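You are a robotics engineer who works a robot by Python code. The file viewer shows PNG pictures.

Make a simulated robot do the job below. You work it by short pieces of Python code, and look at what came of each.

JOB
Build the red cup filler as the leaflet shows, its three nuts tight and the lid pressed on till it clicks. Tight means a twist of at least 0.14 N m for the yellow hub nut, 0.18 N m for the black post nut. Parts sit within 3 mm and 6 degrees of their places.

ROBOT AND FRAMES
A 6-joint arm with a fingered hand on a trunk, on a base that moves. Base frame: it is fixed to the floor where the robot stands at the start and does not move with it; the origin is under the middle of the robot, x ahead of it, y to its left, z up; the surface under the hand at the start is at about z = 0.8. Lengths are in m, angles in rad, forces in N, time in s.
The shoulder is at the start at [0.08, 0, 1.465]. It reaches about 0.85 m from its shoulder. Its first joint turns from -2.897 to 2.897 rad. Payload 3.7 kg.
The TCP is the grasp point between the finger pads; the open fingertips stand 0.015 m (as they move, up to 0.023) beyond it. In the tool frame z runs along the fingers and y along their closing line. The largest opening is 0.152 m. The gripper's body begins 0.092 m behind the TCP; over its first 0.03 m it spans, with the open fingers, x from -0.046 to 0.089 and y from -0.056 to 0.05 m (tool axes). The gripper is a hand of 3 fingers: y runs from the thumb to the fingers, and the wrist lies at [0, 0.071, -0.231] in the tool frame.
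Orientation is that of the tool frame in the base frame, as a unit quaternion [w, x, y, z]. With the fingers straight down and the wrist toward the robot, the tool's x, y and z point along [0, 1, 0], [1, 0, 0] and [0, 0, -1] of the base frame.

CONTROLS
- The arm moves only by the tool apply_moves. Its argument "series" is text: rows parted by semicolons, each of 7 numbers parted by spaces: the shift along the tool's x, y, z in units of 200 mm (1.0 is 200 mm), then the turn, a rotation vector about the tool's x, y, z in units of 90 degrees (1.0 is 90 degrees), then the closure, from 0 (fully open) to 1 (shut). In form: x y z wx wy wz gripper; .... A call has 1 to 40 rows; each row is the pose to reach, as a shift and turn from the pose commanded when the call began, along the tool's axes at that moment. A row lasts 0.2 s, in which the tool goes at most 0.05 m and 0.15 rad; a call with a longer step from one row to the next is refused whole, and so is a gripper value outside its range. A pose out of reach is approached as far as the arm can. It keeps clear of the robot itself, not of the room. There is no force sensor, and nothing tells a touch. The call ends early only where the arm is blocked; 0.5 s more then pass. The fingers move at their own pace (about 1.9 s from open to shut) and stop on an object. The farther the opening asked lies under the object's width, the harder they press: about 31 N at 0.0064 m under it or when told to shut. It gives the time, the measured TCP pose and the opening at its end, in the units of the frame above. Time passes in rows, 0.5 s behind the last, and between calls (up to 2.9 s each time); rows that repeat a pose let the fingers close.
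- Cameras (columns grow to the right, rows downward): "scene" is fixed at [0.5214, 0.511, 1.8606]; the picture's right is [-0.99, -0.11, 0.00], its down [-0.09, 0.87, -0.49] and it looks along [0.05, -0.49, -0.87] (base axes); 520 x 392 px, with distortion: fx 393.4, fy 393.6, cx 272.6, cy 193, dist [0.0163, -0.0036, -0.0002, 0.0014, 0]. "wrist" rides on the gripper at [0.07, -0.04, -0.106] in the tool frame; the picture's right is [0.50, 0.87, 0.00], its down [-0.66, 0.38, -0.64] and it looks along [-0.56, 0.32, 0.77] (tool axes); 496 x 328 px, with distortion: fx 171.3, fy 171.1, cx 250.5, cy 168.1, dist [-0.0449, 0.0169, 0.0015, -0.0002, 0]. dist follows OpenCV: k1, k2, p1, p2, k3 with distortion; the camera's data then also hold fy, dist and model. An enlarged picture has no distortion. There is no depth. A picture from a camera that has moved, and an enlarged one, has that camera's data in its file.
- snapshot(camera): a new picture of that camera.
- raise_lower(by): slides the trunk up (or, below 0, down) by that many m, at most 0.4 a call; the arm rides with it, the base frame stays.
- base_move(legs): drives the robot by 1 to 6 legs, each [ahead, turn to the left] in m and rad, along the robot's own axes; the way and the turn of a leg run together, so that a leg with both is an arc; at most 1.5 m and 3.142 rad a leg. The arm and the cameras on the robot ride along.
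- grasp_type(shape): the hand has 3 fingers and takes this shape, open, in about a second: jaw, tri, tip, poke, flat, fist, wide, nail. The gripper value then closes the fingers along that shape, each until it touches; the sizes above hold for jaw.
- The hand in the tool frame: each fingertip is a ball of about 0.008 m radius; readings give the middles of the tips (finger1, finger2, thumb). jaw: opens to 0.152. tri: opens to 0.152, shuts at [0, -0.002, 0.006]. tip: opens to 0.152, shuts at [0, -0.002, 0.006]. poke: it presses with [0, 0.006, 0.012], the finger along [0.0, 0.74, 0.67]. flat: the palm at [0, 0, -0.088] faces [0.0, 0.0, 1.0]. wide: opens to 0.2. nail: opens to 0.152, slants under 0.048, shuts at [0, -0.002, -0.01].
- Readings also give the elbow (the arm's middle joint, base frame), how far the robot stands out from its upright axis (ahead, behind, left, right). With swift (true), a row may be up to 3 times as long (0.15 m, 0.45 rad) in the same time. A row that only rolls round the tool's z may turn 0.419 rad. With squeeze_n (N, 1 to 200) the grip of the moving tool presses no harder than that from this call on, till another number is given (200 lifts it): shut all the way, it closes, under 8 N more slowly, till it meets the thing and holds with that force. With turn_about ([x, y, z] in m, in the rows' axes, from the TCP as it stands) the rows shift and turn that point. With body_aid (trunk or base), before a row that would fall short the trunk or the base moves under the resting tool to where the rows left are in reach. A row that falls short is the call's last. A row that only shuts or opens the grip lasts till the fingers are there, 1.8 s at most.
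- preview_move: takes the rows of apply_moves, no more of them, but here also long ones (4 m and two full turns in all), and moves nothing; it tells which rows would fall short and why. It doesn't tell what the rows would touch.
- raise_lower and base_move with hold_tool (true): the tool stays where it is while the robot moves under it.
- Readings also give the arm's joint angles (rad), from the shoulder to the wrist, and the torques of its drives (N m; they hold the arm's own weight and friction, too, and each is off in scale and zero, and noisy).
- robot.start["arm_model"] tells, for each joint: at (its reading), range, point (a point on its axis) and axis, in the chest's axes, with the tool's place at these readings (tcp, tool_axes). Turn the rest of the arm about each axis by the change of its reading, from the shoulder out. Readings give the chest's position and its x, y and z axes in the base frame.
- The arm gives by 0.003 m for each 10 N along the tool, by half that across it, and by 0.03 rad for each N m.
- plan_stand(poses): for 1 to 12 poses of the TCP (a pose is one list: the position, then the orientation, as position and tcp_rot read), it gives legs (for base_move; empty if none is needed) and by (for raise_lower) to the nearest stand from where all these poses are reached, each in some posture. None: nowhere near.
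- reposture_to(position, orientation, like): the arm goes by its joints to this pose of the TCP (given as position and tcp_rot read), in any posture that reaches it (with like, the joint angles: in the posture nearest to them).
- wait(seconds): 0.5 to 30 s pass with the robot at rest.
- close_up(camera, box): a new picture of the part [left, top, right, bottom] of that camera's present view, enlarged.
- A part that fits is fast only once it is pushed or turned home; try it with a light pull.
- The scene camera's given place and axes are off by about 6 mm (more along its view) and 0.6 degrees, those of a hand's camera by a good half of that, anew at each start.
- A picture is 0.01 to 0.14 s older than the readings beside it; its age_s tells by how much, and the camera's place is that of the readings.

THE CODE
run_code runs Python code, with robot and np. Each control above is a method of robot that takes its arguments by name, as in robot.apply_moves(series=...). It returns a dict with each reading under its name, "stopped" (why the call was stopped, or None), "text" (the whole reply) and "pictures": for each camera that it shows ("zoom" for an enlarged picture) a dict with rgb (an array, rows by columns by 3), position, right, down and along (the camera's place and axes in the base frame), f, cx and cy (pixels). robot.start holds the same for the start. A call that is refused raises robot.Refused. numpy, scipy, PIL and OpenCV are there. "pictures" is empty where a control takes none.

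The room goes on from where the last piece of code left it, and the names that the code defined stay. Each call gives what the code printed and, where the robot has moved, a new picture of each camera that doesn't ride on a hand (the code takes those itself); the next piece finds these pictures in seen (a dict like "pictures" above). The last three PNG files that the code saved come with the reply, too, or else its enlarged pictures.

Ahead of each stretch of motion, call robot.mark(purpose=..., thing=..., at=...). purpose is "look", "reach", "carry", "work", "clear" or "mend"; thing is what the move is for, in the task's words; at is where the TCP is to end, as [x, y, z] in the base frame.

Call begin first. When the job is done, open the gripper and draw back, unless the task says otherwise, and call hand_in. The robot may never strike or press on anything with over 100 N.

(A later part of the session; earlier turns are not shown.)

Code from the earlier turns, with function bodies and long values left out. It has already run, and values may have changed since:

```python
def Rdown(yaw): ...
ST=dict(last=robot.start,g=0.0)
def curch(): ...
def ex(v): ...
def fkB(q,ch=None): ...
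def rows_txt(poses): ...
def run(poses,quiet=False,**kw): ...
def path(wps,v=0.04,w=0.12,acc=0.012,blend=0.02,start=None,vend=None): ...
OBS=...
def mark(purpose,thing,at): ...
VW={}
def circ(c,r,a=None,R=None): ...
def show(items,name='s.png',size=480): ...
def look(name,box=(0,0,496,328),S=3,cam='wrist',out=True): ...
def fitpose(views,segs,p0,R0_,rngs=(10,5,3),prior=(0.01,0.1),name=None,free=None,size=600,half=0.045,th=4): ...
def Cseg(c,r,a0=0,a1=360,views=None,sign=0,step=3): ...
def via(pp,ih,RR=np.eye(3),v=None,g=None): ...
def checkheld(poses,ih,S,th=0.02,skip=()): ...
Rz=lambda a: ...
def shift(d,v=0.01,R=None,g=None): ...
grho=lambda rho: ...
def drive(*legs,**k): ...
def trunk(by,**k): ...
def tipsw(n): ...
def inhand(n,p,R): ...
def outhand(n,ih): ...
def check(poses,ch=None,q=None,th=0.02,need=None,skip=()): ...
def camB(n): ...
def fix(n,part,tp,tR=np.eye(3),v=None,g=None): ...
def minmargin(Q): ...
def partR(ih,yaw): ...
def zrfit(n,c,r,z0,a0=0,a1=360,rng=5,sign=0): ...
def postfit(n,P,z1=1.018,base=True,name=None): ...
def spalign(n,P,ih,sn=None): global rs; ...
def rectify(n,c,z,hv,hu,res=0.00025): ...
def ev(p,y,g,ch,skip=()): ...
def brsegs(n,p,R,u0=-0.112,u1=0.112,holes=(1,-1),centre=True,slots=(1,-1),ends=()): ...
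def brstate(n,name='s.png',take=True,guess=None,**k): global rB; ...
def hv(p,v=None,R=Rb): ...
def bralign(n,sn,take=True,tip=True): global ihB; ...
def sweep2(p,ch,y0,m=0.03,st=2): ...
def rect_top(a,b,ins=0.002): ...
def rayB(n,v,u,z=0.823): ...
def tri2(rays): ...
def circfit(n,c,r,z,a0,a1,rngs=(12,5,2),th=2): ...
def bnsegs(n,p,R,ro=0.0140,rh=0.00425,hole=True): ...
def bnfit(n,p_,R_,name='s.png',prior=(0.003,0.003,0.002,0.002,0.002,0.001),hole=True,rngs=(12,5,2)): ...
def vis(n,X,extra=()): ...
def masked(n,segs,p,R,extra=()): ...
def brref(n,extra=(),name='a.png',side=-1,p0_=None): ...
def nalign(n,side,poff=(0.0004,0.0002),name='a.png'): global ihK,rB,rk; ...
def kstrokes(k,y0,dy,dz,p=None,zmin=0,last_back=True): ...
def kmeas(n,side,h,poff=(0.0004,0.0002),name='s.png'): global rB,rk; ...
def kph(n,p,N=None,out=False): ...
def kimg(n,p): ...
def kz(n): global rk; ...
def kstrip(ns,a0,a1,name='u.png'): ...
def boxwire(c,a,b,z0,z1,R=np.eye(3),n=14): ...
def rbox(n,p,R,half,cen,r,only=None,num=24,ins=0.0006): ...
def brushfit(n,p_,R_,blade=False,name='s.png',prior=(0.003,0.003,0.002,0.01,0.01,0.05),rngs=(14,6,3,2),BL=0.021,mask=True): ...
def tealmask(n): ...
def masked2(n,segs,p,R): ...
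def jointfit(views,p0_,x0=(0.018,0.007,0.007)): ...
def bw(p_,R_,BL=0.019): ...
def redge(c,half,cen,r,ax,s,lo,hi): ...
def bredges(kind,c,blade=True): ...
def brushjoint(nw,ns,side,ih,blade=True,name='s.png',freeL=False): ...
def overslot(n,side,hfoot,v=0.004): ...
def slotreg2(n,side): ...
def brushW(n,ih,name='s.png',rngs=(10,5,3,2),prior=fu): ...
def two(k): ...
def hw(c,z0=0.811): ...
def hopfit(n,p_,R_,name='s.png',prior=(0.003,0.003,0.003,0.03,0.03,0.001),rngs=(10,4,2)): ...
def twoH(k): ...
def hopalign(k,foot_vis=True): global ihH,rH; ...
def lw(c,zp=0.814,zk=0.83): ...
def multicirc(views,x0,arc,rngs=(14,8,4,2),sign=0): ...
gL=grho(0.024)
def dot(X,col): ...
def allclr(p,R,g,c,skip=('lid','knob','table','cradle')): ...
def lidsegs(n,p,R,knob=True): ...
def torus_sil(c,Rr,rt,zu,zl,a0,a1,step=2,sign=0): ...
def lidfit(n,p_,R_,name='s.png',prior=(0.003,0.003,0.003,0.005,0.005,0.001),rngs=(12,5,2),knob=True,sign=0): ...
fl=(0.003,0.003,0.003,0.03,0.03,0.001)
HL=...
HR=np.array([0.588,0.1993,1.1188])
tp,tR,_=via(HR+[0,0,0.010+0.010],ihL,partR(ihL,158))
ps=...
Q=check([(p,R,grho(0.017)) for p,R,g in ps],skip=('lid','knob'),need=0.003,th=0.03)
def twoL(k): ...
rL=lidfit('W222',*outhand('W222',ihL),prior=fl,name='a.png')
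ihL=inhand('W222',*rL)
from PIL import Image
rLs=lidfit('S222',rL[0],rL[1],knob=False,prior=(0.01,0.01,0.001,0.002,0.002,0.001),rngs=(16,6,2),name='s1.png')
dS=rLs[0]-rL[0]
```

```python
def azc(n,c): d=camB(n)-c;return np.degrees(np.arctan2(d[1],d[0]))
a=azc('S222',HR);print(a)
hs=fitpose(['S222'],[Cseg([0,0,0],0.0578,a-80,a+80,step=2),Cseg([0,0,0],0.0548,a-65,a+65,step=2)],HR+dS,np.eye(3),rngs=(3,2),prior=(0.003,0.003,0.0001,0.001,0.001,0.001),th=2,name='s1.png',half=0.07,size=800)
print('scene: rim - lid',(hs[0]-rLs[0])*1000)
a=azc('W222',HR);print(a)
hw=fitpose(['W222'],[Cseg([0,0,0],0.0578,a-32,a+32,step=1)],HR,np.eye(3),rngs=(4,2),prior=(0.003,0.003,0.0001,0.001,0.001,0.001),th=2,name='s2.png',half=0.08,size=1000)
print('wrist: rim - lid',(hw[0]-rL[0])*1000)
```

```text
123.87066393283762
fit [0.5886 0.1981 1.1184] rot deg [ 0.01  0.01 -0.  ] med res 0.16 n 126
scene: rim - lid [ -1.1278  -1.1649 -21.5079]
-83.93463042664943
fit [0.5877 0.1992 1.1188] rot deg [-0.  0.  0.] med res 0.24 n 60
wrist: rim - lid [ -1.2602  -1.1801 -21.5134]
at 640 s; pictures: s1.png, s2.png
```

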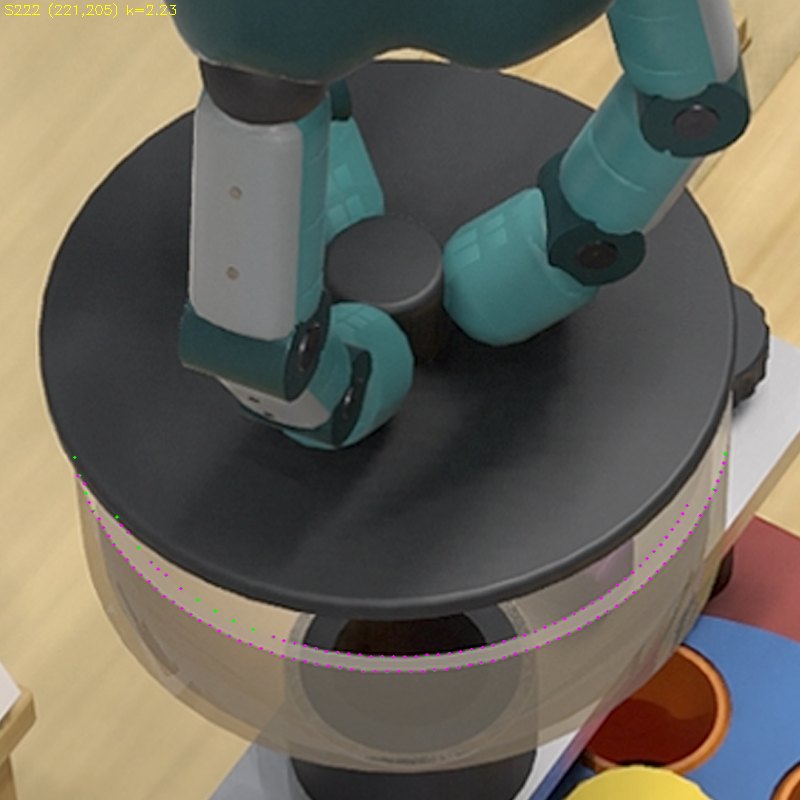

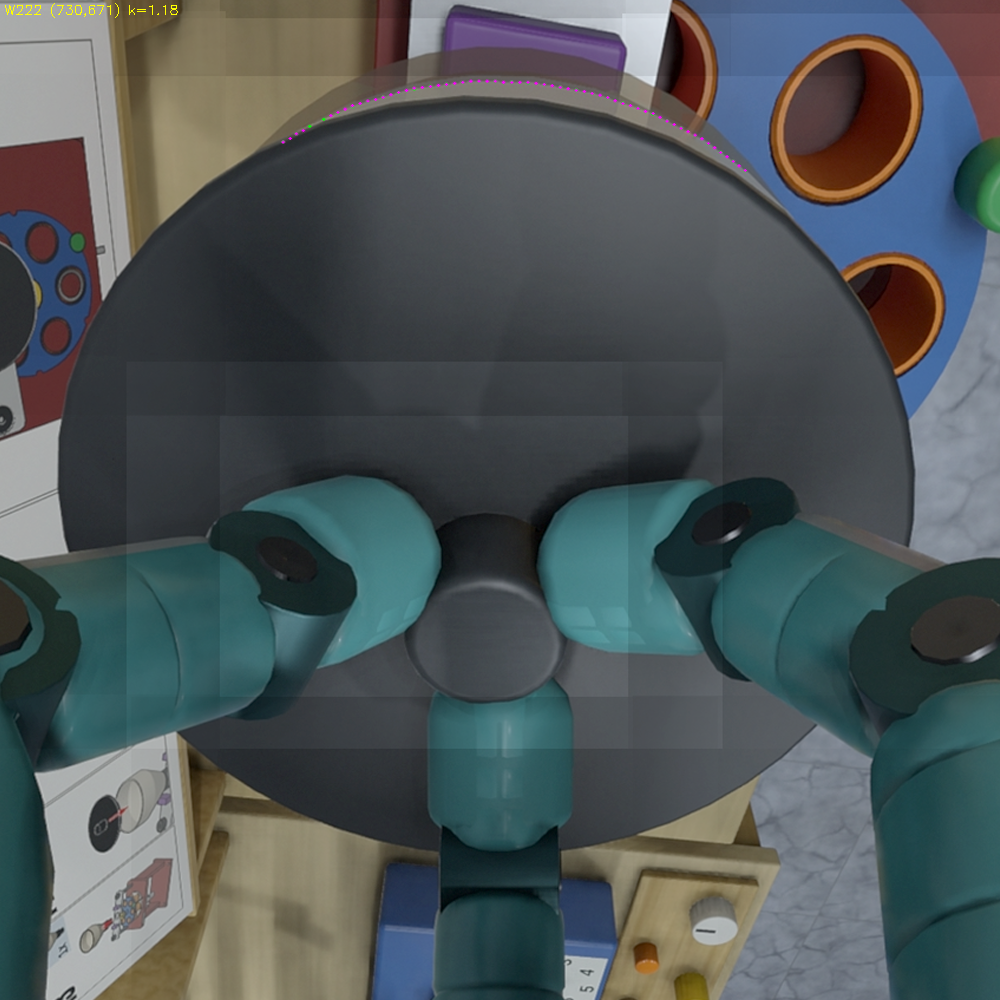

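```python
yawL=np.arctan2(rL[1][1,0],rL[1][0,0]);RzL=ex(np.array([0,0,yawL]))
w1=fix('W222',rL,(0.5878,0.1992,1.1305),RzL,v=0.006)
print(w1[0],ST['p'])
mark('carry','lid',w1[0])
run(path([w1]))
twoL(223)
rL=lidfit('W223',*outhand('W223',ihL),prior=fl,name='s1.png')
rLs=lidfit('S223',rL[0]+dS,rL[1],knob=False,prior=(0.01,0.01,0.001,0.002,0.002,0.001),rngs=(8,4,2),name='s2.png')
print('scene rim - lid',(hs[0]-rLs[0])*1000,'wrist',(hw[0]-rL[0])*1000)
```

```text
[0.5847 0.198  1.1439] [0.5861 0.1991 1.1538]
t 640.8 tcp [0.5849 0.1998 1.145 ] err mm [0.1462 1.8413 1.0531] rot err deg [-0.38 -0.09 -0.09] w 0.0254 stop None
  q [-0.108, 0.59, 0.0, 1.787, -0.51, -1.806, -2.604] tau [0.25, 11.06, 0.26, 2.29, -0.32, 0.54, -0.17] chest [0.0528 0.0299 1.4747] tips [[0.013, 0.0087, 0.0041], [-0.0126, 0.0079, 0.0037], [-0.0004, -0.0181, 0.0049]]
fit [0.5874 0.1992 1.1301] rot deg [-0.59 -0.16 25.93] med res 0.3 n 126
fit [0.5884 0.1977 1.1296] rot deg [-0.65 -0.25 25.93] med res 0.17 n 139
scene rim - lid [  0.1989   0.4171 -11.2094] wrist [  0.3094   0.005  -11.3064]
at 641 s; pictures: scene, s1.png, s2.png
```

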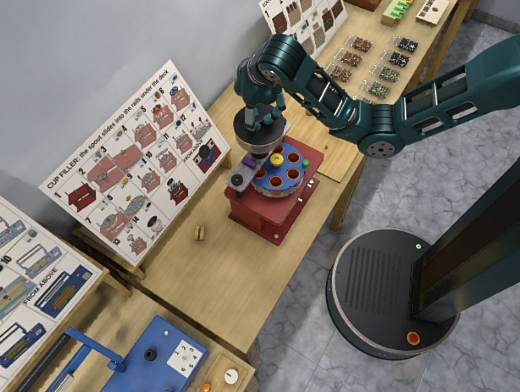

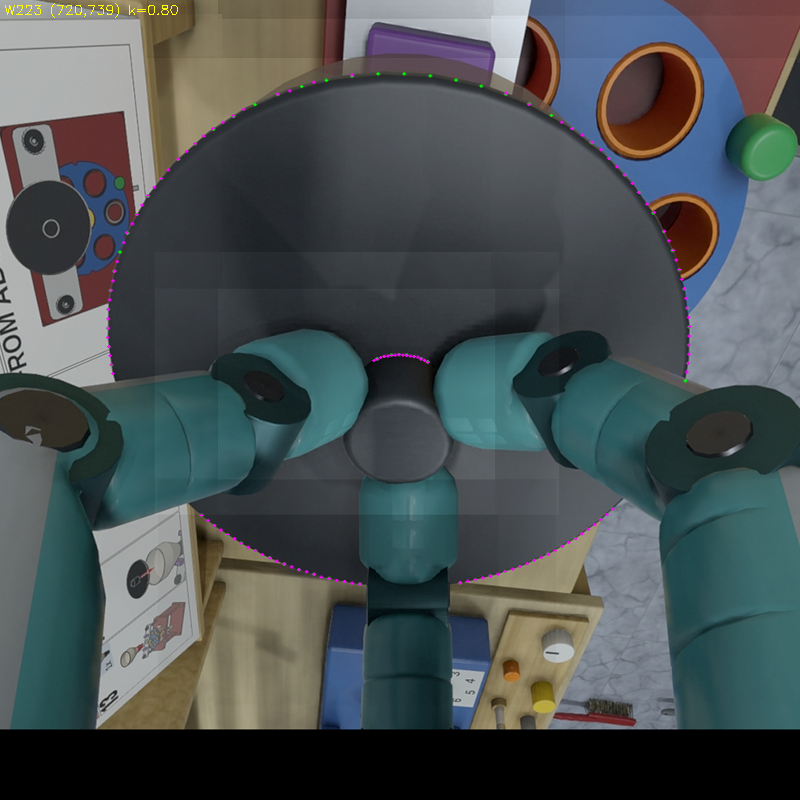

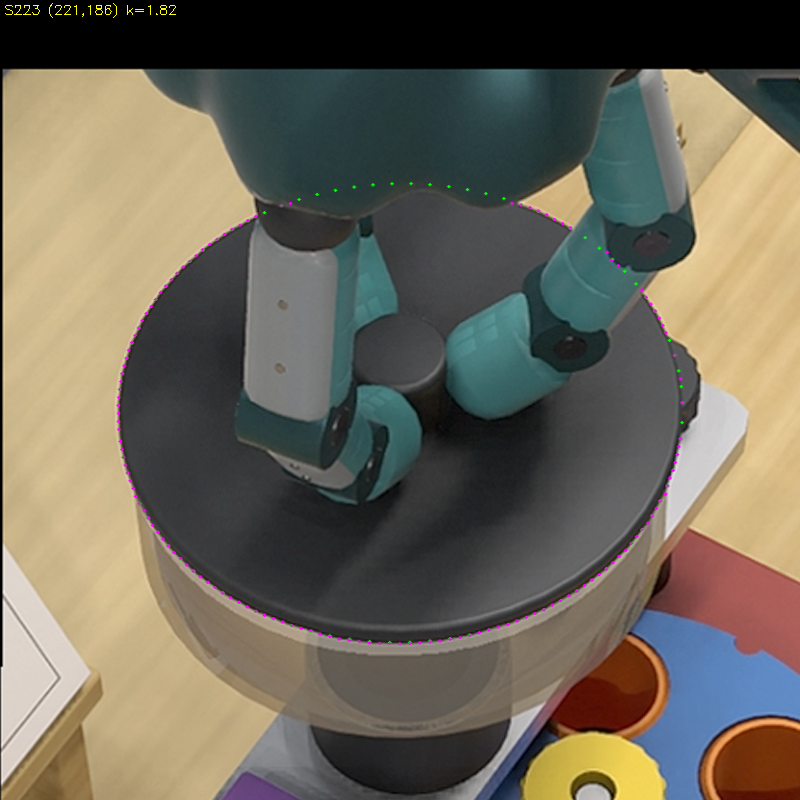

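```python
w1=fix('W223',rL,(0.5877,0.1993,1.1230),ex(np.radians([-0.2,0,0]))@RzL,v=0.002)
print(w1[0]-ST['p'])
mark('carry','lid',w1[0])
run(path([w1],acc=0.003))
twoL(224)
rL=lidfit('W224',*outhand('W224',ihL),prior=fl,name='s1.png')
rLs=lidfit('S224',rL[0]+dS,rL[1],knob=False,prior=(0.01,0.01,0.001,0.002,0.002,0.001),rngs=(8,4,2),name='s2.png')
print('scene rim - lid',(hs[0]-rLs[0])*1000,'wrist',(hw[0]-rL[0])*1000, 'inhand',inhand('W224',*rL)[0])
```

```text
[ 0.0003  0.     -0.0071]
t 642.1 tcp [0.5857 0.2007 1.1384] err mm [0.5922 2.7104 1.551 ] rot err deg [-0.07 -0.04 -0.12] w 0.0256 stop None
  q [-0.105, 0.579, 0.0, 1.777, -0.499, -1.792, -2.594] tau [0.08, 10.12, -0.06, 2.64, -0.33, 0.46, -0.16] chest [0.0527 0.0299 1.4747] tips [[0.013, 0.0087, 0.0041], [-0.0126, 0.0079, 0.0037], [-0.0004, -0.0181, 0.0049]]
fit [0.5877 0.2002 1.1244] rot deg [-0.14  0.09 26.01] med res 0.26 n 128
fit [0.5885 0.1981 1.1237] rot deg [-0.12  0.03 26.01] med res 0.14 n 140
scene rim - lid [ 0.1358  0.0274 -5.3038] wrist [ 0.046  -1.0108 -5.5904] inhand [-0.0012 -0.0018  0.0147]
at 642 s; pictures: scene, s1.png, s2.png
```

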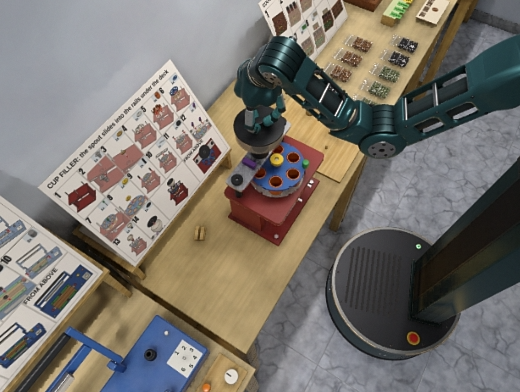

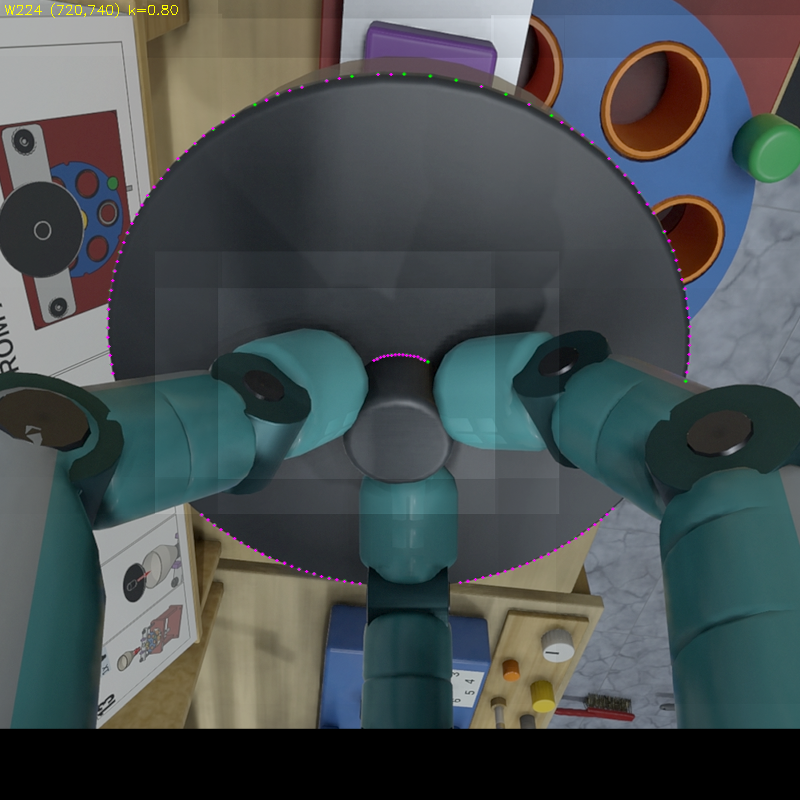

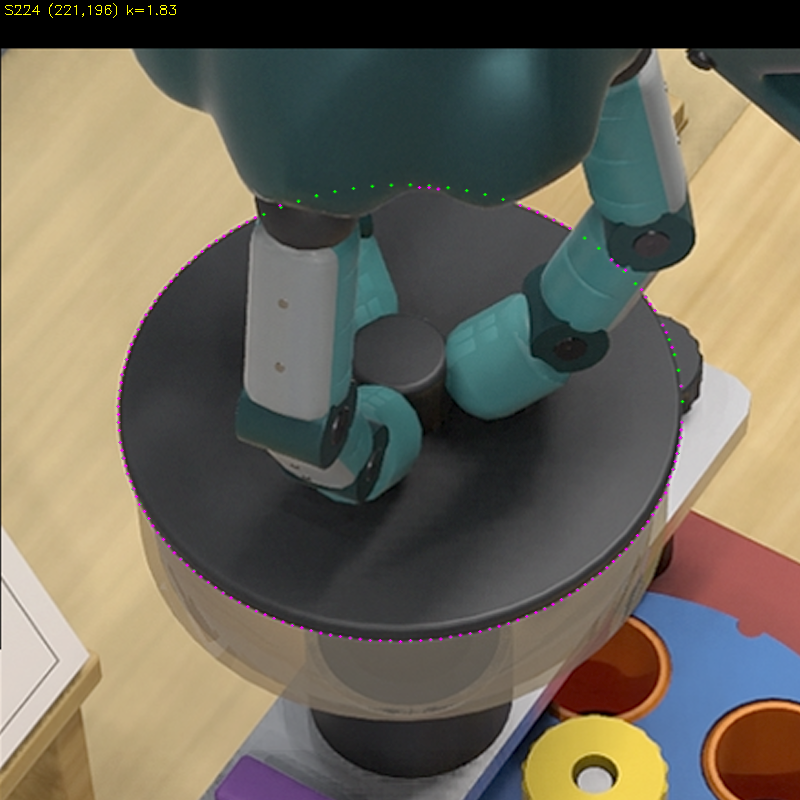

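```python
mark('work','lid',ST['p']+[0,0,-0.005])
run(path([shift((0,0,-0.005),v=0.002)],acc=0.003))
def lidstate(k,nm=('s1.png','s2.png')):
    global rL,rLs
    twoL(k)
    rL=lidfit('W%d'%k,*outhand('W%d'%k,ihL),prior=fl,name=nm[0])
    rLs=lidfit('S%d'%k,rL[0]+dS,rL[1],knob=False,prior=(0.01,0.01,0.001,0.002,0.002,0.001),rngs=(8,4,2),name=nm[1])
    print('scene rim - lid',(hs[0]-rLs[0])*1000,'wrist',(hw[0]-rL[0])*1000, 'inhand',inhand('W%d'%k,*rL)[0],'tcp',tipsw('W%d'%k)[0])
lidstate(225)
```

```text
t 643.2 tcp [0.5857 0.1995 1.1387] err mm [0.6006 1.5021 6.851 ] rot err deg [-0.06 -0.36 -0.12] w 0.0256 stop None
  q [-0.105, 0.576, 0.0, 1.775, -0.497, -1.782, -2.588] tau [0.17, 7.05, 0.16, 1.6, -0.04, -0.03, -0.13] chest [0.0521 0.0291 1.4759] tips [[0.013, 0.0087, 0.0041], [-0.0126, 0.0079, 0.0037], [-0.0004, -0.0181, 0.0049]]
fit [0.5883 0.1994 1.1241] rot deg [-0.13 -0.04 25.97] med res 0.25 n 129
fit [0.5886 0.198  1.1235] rot deg [-0.15 -0.05 25.97] med res 0.1 n 138
scene rim - lid [ 0.0257  0.0734 -5.0737] wrist [-0.6034 -0.1809 -5.284 ] inhand [-0.0011 -0.0018  0.0141] tcp [0.5861 0.1991 1.1382]
at 643 s; pictures: scene, s1.png, s2.png
```

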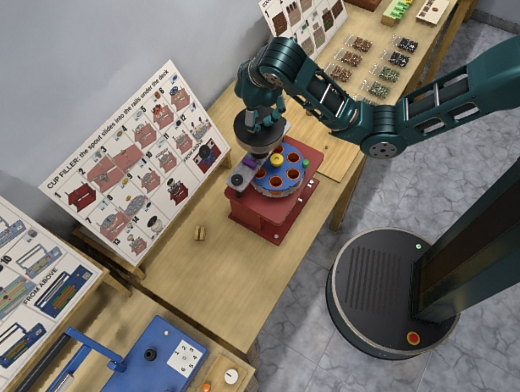

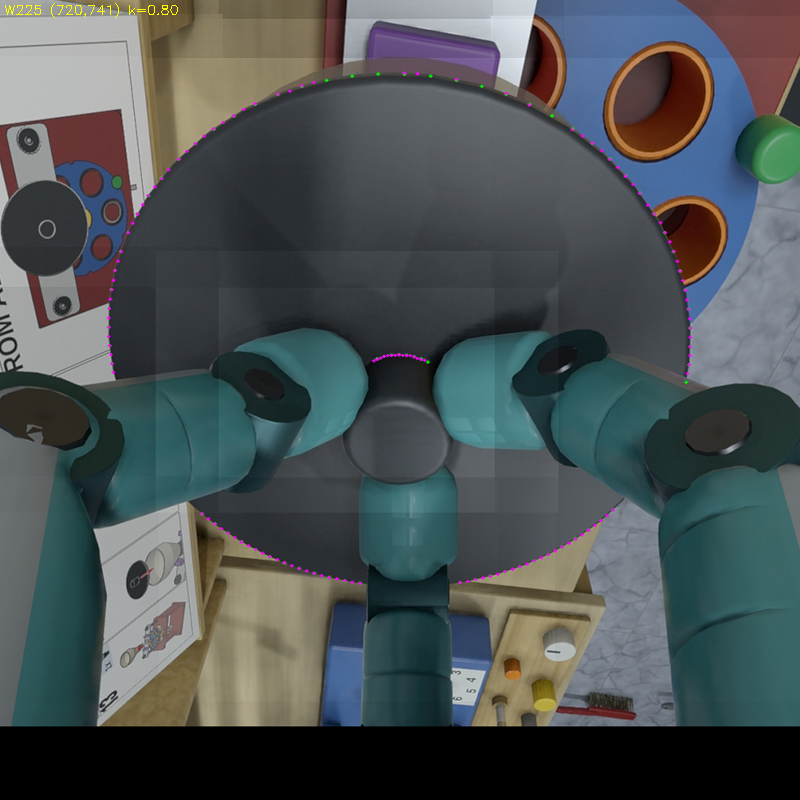

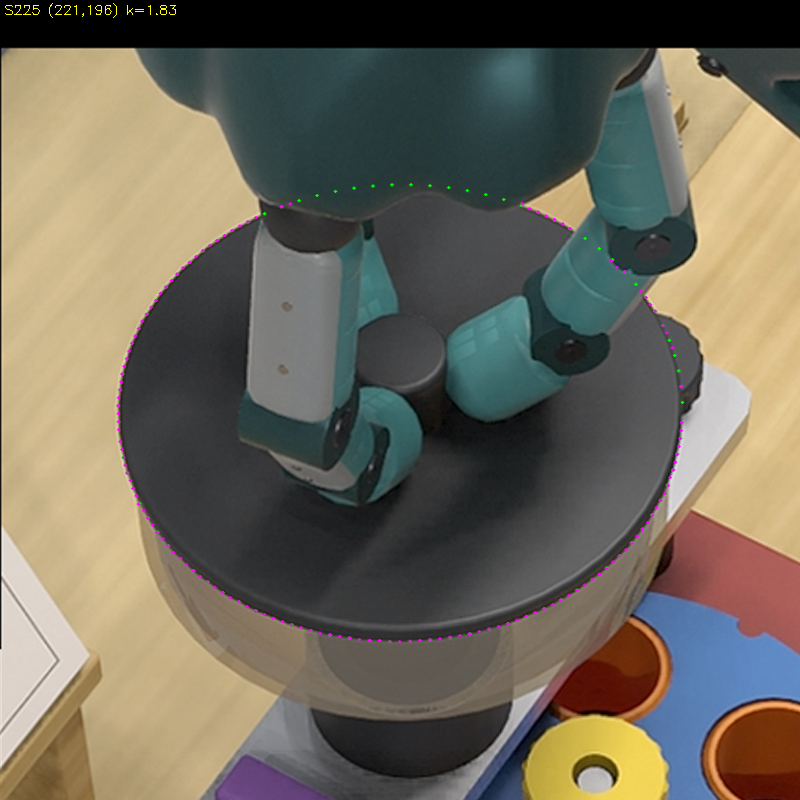

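```python
mark('work','lid',ST['p']+[0,0,-0.007])
run(path([shift((0,0,-0.007),v=0.002)],acc=0.003))
lidstate(226)
```

```text
t 644.5 tcp [0.5859 0.2004 1.1367] err mm [ 0.851   2.3894 11.851 ] rot err deg [-0.05 -0.85 -0.02] w 0.027 stop None
  q [-0.103, 0.571, 0.0, 1.772, -0.497, -1.768, -2.583] tau [1.36, 4.03, -0.08, 0.19, -0.09, -0.55, -0.11] chest [0.0494 0.0299 1.4751] tips [[0.013, 0.0078, 0.0028], [-0.0139, 0.0083, 0.0032], [-0.0004, -0.0181, 0.0049]]
fit [0.5886 0.2    1.1229] rot deg [-0.1   0.05 26.07] med res 0.25 n 122
fit [0.5884 0.1983 1.1226] rot deg [-0.14  0.02 26.07] med res 0.11 n 139
scene rim - lid [ 0.2152 -0.2654 -4.2261] wrist [-0.8655 -0.8214 -4.1354] inhand [-0.0011 -0.0014  0.0131] tcp [0.5866 0.1995 1.136 ]
at 645 s; pictures: scene, s1.png, s2.png
```

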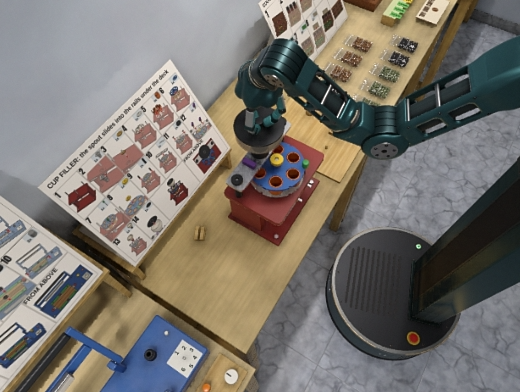

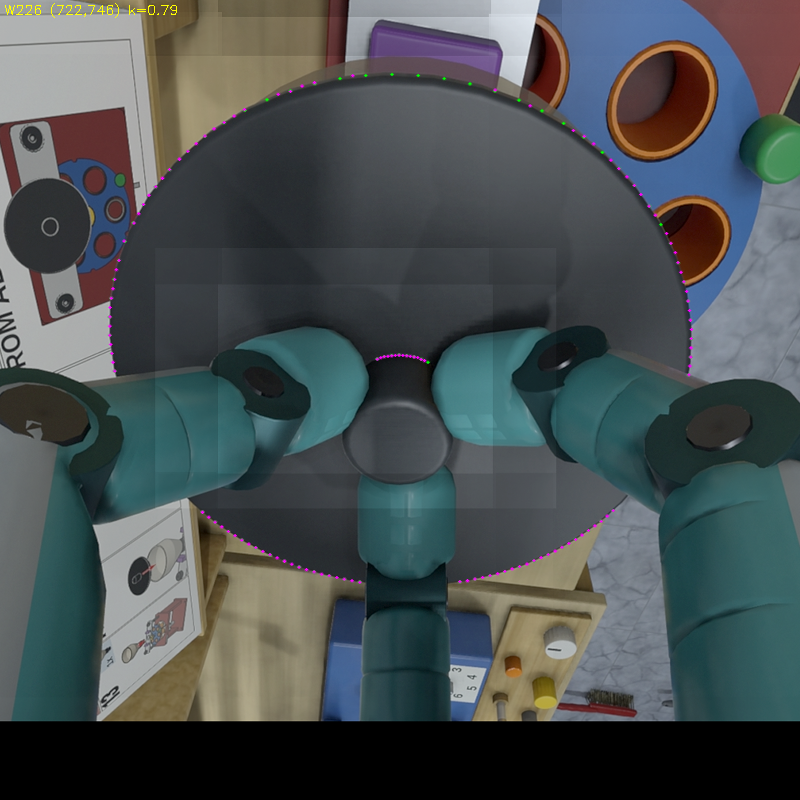

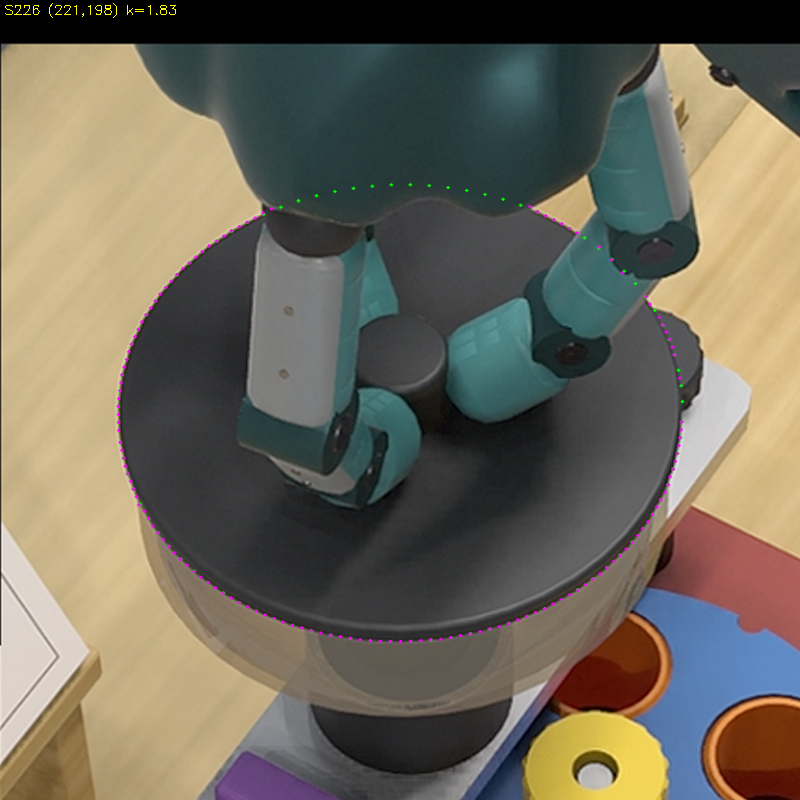

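```python
a=azc('S222',HR)
for k in (222,223,224,225,226):
    n='S%d'%k
    print(n,zrfit(n,hs[0],0.0578,hs[0][2]-0.024,a-60,a+60,rng=14))
def hopz(n):
    return fitpose([n],[Cseg([0,0,-0.0245],0.0578,a-75,a+75,step=2)],hs[0],np.eye(3),rngs=(10,4,2),prior=(0.001,0.0001,0.003,0.001,0.001,0.001),th=1.5,name='s1.png',half=0.07,size=800)
for k in (222,223,224,225,226): hopz('S%d'%k)
show([('S%d'%k,hs[0]+[-0.03,0.045,-0.01],0.035,[]) for k in (224,225,226)],'s2.png',size=600)
```

```text
S222 (np.float64(1.0887), np.float64(0.0581), np.float64(0.09), 40)
S223 (np.float64(1.0887), np.float64(0.0581), np.float64(0.1), 40)
S224 (np.float64(1.0887), np.float64(0.0581), np.float64(0.09), 40)
S225 (np.float64(1.0888), np.float64(0.0581), np.float64(0.1), 40)
S226 (np.float64(1.0888), np.float64(0.0581), np.float64(0.08), 40)
fit [0.5886 0.1981 1.1128] rot deg [ 0.01  0.   -0.  ] med res 0.16 n 73
fit [0.5886 0.1981 1.1128] rot deg [ 0.01  0.   -0.  ] med res 0.15 n 73
fit [0.5886 0.1981 1.1128] rot deg [ 0.01  0.   -0.  ] med res 0.13 n 71
fit [0.5886 0.1981 1.1128] rot deg [ 0.01  0.   -0.  ] med res 0.15 n 72
fit [0.5886 0.1981 1.1128] rot deg [ 0.01  0.   -0.  ] med res 0.12 n 71
at 645 s; pictures: s1.png, s2.png
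```

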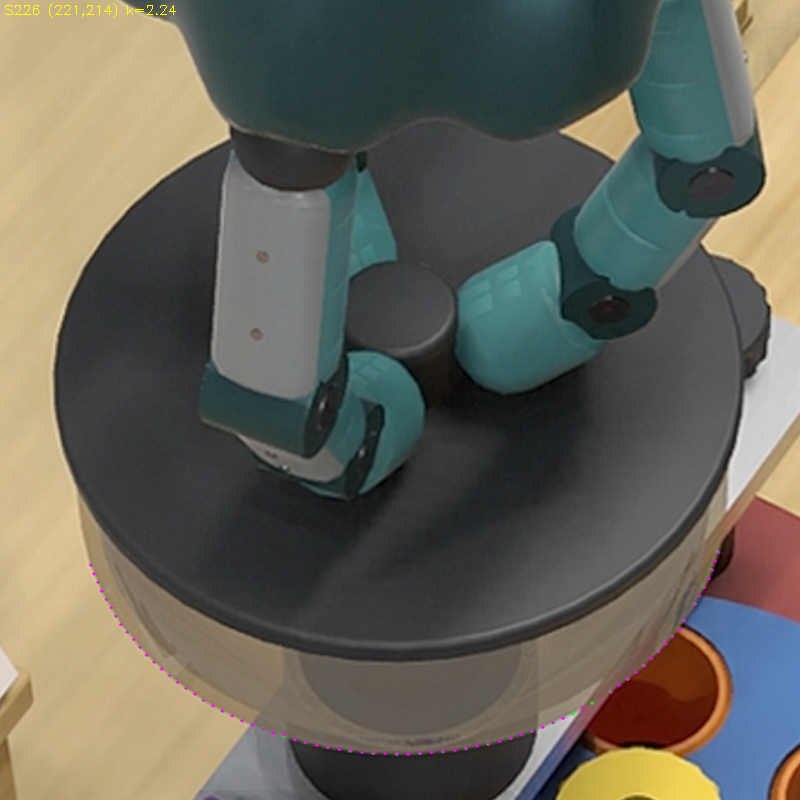

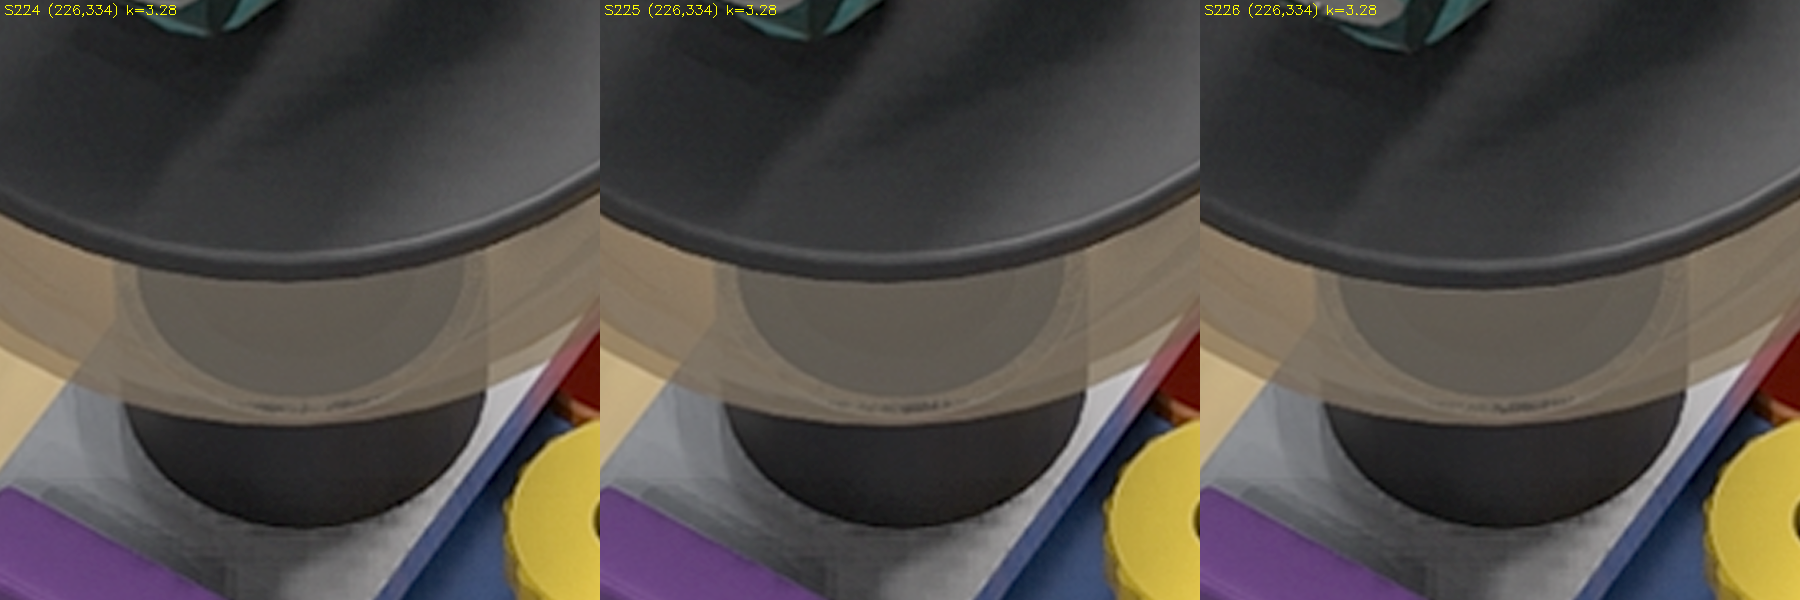

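```python
def lidz(n):
    r=lidfit(n,np.r_[0.5886,0.1980,1.1228],RzL,knob=False,prior=(1e-5,1e-5,0.01,1e-4,1e-4,1e-4),rngs=(8,4,2),name=None);return (r[0][2]-hs[0][2])*1000
for k in (224,225,226): print(k,lidz('S%d'%k))
```

```text
fit [0.5886 0.198  1.1235] rot deg [-0.   -0.   25.97] med res 0.18 n 136
224 5.112188647919735
fit [0.5886 0.198  1.1234] rot deg [-0.   -0.   25.97] med res 0.17 n 142
225 5.025609221247285
fit [0.5886 0.198  1.122 ] rot deg [-0.   -0.   25.97] med res 0.21 n 141
226 3.649634296887694
at 645 s; pictures: none, as the robot has not moved
```

```python
mark('work','lid',ST['p']+[0,0,-0.009])
run(path([shift((0,0,-0.009),v=0.003)],acc=0.003),squeeze_n=20)
lidstate(227);print(lidz('S227'));hopz('S227')
```

```text
t 645.6 tcp [0.5863 0.1998 1.1362] err mm [ 1.2358  1.7962 20.351 ] rot err deg [-0.02 -1.82 -0.12] w 0.0274 stop None
  q [-0.106, 0.564, 0.0, 1.773, -0.503, -1.751, -2.574] tau [0.12, -2.08, 0.49, -2.63, 0.6, -1.41, -0.02] chest [0.0478 0.0296 1.4753] tips [[0.0129, 0.0071, 0.0029], [-0.0139, 0.0083, 0.0032], [0.0004, -0.0172, 0.0039]]
fit [0.5879 0.1996 1.1231] rot deg [ 0.13  0.06 26.11] med res 0.32 n 133
fit [0.5884 0.1985 1.1228] rot deg [-0.01  0.03 26.11] med res 0.13 n 138
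scene rim - lid [ 0.28   -0.3985 -4.3826] wrist [-0.1429 -0.4311 -4.2722] inhand [-0.001  -0.0012  0.0126] tcp [0.586  0.1991 1.1356]
fit [0.5886 0.198  1.1221] rot deg [-0.   -0.   25.97] med res 0.19 n 140
3.681664704864973
fit [0.5887 0.1981 1.1128] rot deg [ 0.01  0.   -0.  ] med res 0.12 n 70
at 646 s; pictures: scene, s2.png, s1.png
```

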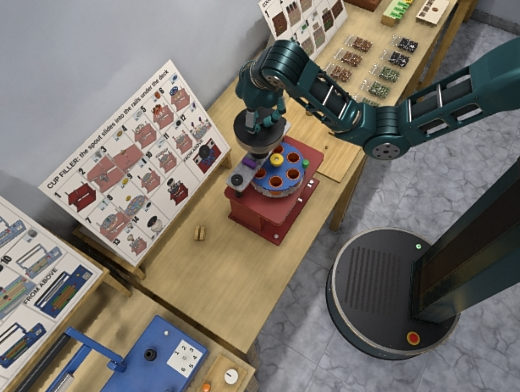

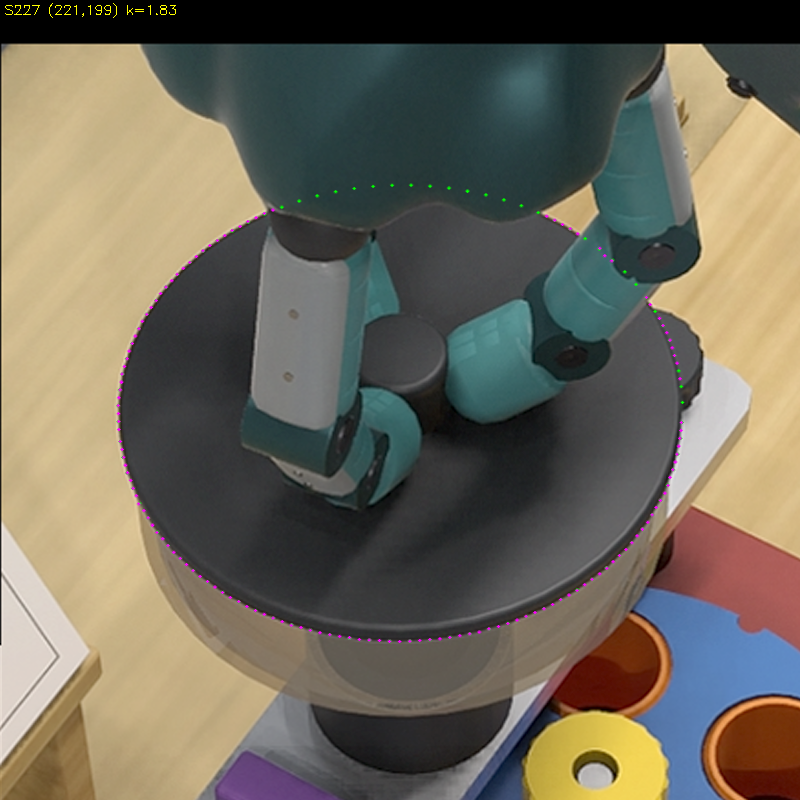

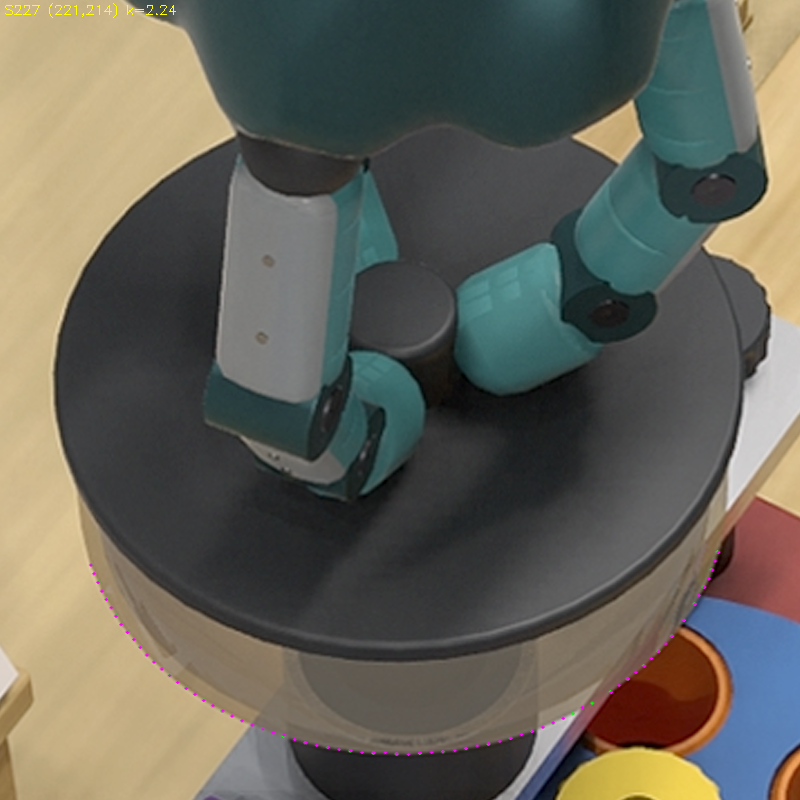

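```python
tgt=np.r_[ST['p'][:2],1.1385]
mark('work','lid',tgt)
run(path([(tgt,None,None,0.005)],acc=0.003),squeeze_n=12)
lidstate(228);print(lidz('S228'));hopz('S228')
```

```text
t 647.2 tcp [0.5871 0.1994 1.141 ] err mm [1.9836 1.371  2.5   ] rot err deg [-0.23 -0.04 -0.12] w 0.0243 stop None
  q [-0.103, 0.581, 0.0, 1.778, -0.497, -1.796, -2.595] tau [0.48, 11.72, 0.02, 3.11, -0.4, 0.5, -0.15] chest [0.0535 0.0295 1.4743] tips [[0.0124, 0.0083, 0.0037], [-0.0121, 0.0078, 0.0037], [-0.0002, -0.0182, 0.0047]]
fit [0.5893 0.1995 1.1254] rot deg [ 0.33  0.39 25.95] med res 0.23 n 127
fit [0.5892 0.1978 1.1242] rot deg [ 0.34  0.41 25.95] med res 0.11 n 145
scene rim - lid [-0.5905  0.2984 -5.7922] wrist [-1.5999 -0.3444 -6.5834] inhand [-0.0012 -0.0016  0.0148] tcp [0.5873 0.199  1.1402]
fit [0.589  0.198  1.1247] rot deg [ 0.    0.   25.97] med res 0.42 n 148
6.271887738121817
fit [0.5882 0.1993 1.1175] rot deg [0.   0.01 0.  ] med res 0.2 n 71
at 647 s; pictures: scene, s2.png, s1.png
```

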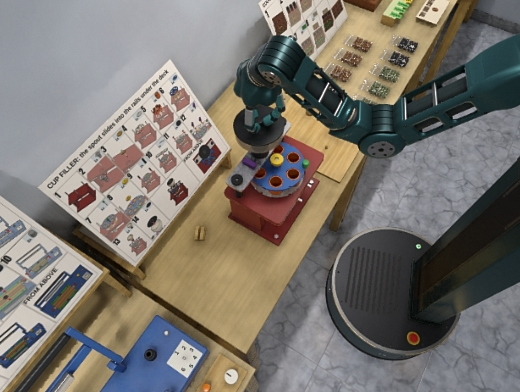

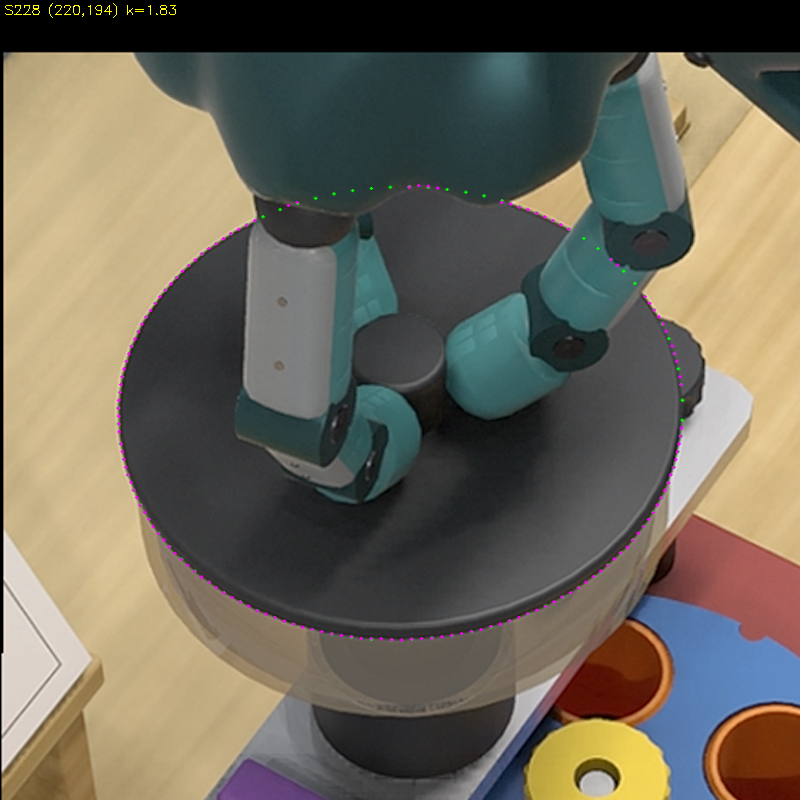

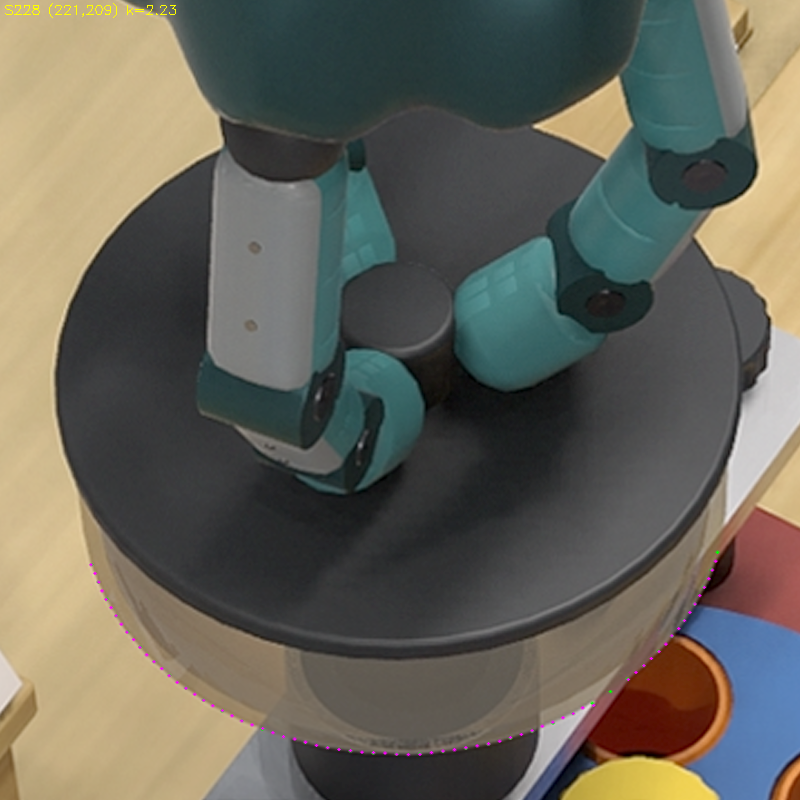

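```python
tgt=np.r_[ST['p'][:2]+[-0.0006,0],1.1335]
mark('work','hopper',tgt)
run(path([(tgt,None,None,0.002)],acc=0.003))
lidstate(229);print(lidz('S229'));hopz('S229')
```

```text
t 648.0 tcp [0.5854 0.1995 1.1379] err mm [0.8863 1.4668 4.4   ] rot err deg [-0.23 -0.2  -0.12] w 0.0242 stop None
  q [-0.105, 0.576, 0.0, 1.777, -0.499, -1.785, -2.59] tau [0.5, 9.32, 0.4, 1.43, -0.22, 0.37, -0.14] chest [0.0523 0.0291 1.4755] tips [[0.0124, 0.0083, 0.0037], [-0.0138, 0.0085, 0.0039], [-0.0002, -0.0182, 0.0047]]
fit [0.5877 0.1996 1.1237] rot deg [-0.19  0.16 25.97] med res 0.21 n 125
fit [0.5882 0.1984 1.1225] rot deg [-0.19  0.   25.97] med res 0.13 n 138
scene rim - lid [ 0.4573 -0.3211 -4.0825] wrist [ 0.0071 -0.4537 -4.8862] inhand [-0.0012 -0.0017  0.0145] tcp [0.5856 0.1991 1.1382]
fit [0.5886 0.198  1.1216] rot deg [-0.   -0.   25.97] med res 0.25 n 137
3.2040502122316905
fit [0.5884 0.1981 1.1126] rot deg [0.01 0.   0.  ] med res 0.18 n 70
at 648 s; pictures: scene, s2.png, s1.png
```

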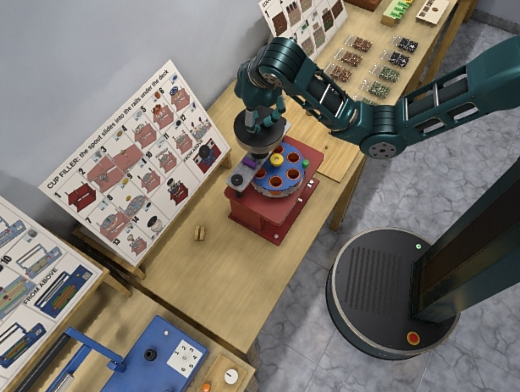

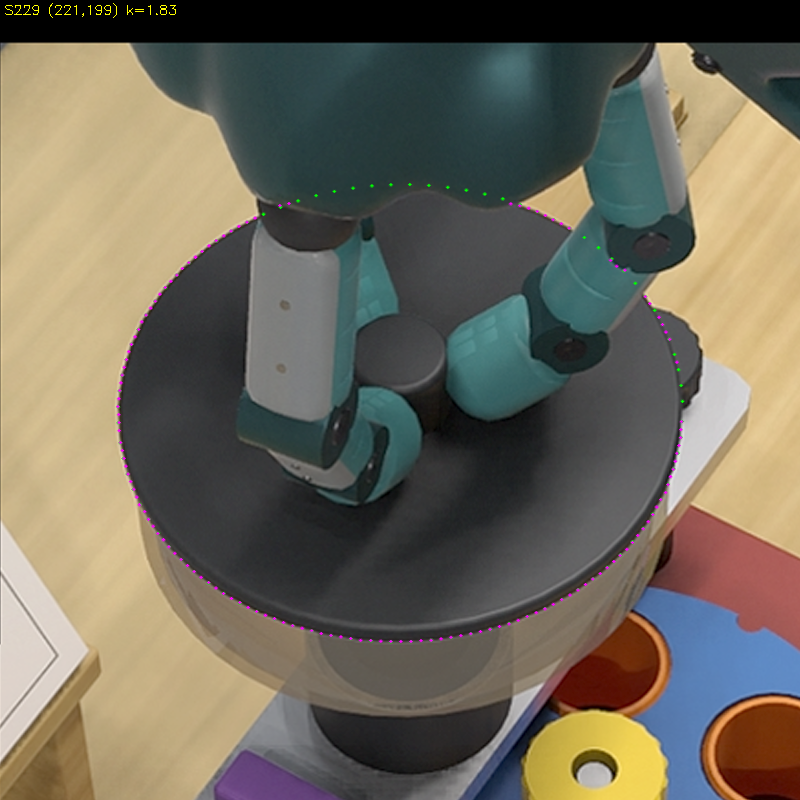

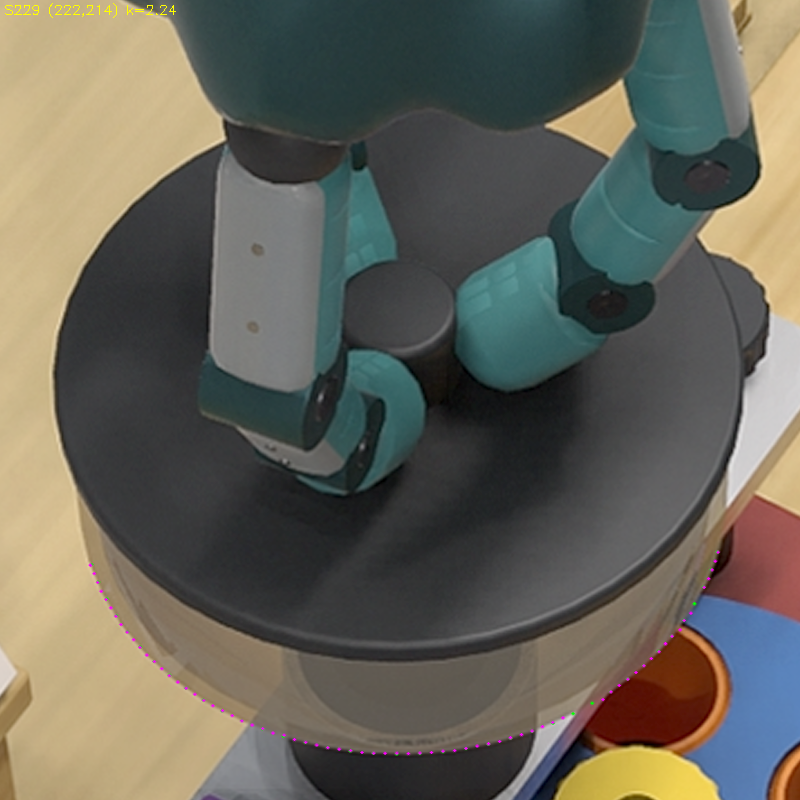

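```python
OBS['lid']=('c',np.array([0.588,0.1995]),0.060,1.119,1.123);OBS['knob']=('c',np.array([0.588,0.1995]),0.011,1.123,1.139)
p0=ST['p'].copy();R0=ST['R'].copy()
rel=[(p0+[0,0,0.0015],R0,0.88),(p0+[0.0004,0,0.0035],R0,gL),(p0+[0.0004,0,0.0045],R0,gL)]
pe=np.array([0.58,0.0,1.185])
back=path([(np.r_[p0[:2]+[0.0005,0],1.170],R0,gL,0.015),(np.array([0.588,0.11,1.178]),Rdown(148),0.7,0.035),(pe,Rdown(135),0.0,0.04)],blend=0.008,start=rel[-1])
Q=check(back,th=0.03);print(len(back),minmargin(Q),max(np.linalg.norm(fkB(q,curch())[0]-p[0]) for q,p in zip(Q,back)))
for p in back: print(p[0],round(p[2],2))
print(robot.preview_move(series=rows_txt(rel+back))['text'])
```

```text
rows 10 ik err 0.32459 limit margin 0.0 max step 3.29 end q [ 0.64  1.06  0.    1.34  0.94 -2.01  1.  ]
  near: {'lid': (8.5, 0, 'fing'), 'knob': (3.0, 0, 'fing'), 'hop4': (12.5, 0, 'fing')}
10 0.0 0.24390134353515813
[0.5849 0.198  1.1474] 0.79
[0.5849 0.198  1.1618] 0.79
[0.5852 0.1908 1.1706] 0.78
[0.5861 0.1662 1.1729] 0.76
[0.5872 0.1332 1.1759] 0.72
[0.5872 0.0993 1.1787] 0.63
[0.5844 0.0612 1.1811] 0.39
[0.5822 0.0297 1.1831] 0.19
[0.5807 0.0093 1.1844] 0.06
[0.58  0.    1.185] 0.0
every row is in reach
fingertips at the last pose, as now bent (base frame): [[0.513, -0.24, 1.184], [0.538, -0.231, 1.183], [0.534, -0.26, 1.183]]
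at 648 s; pictures: scene
```

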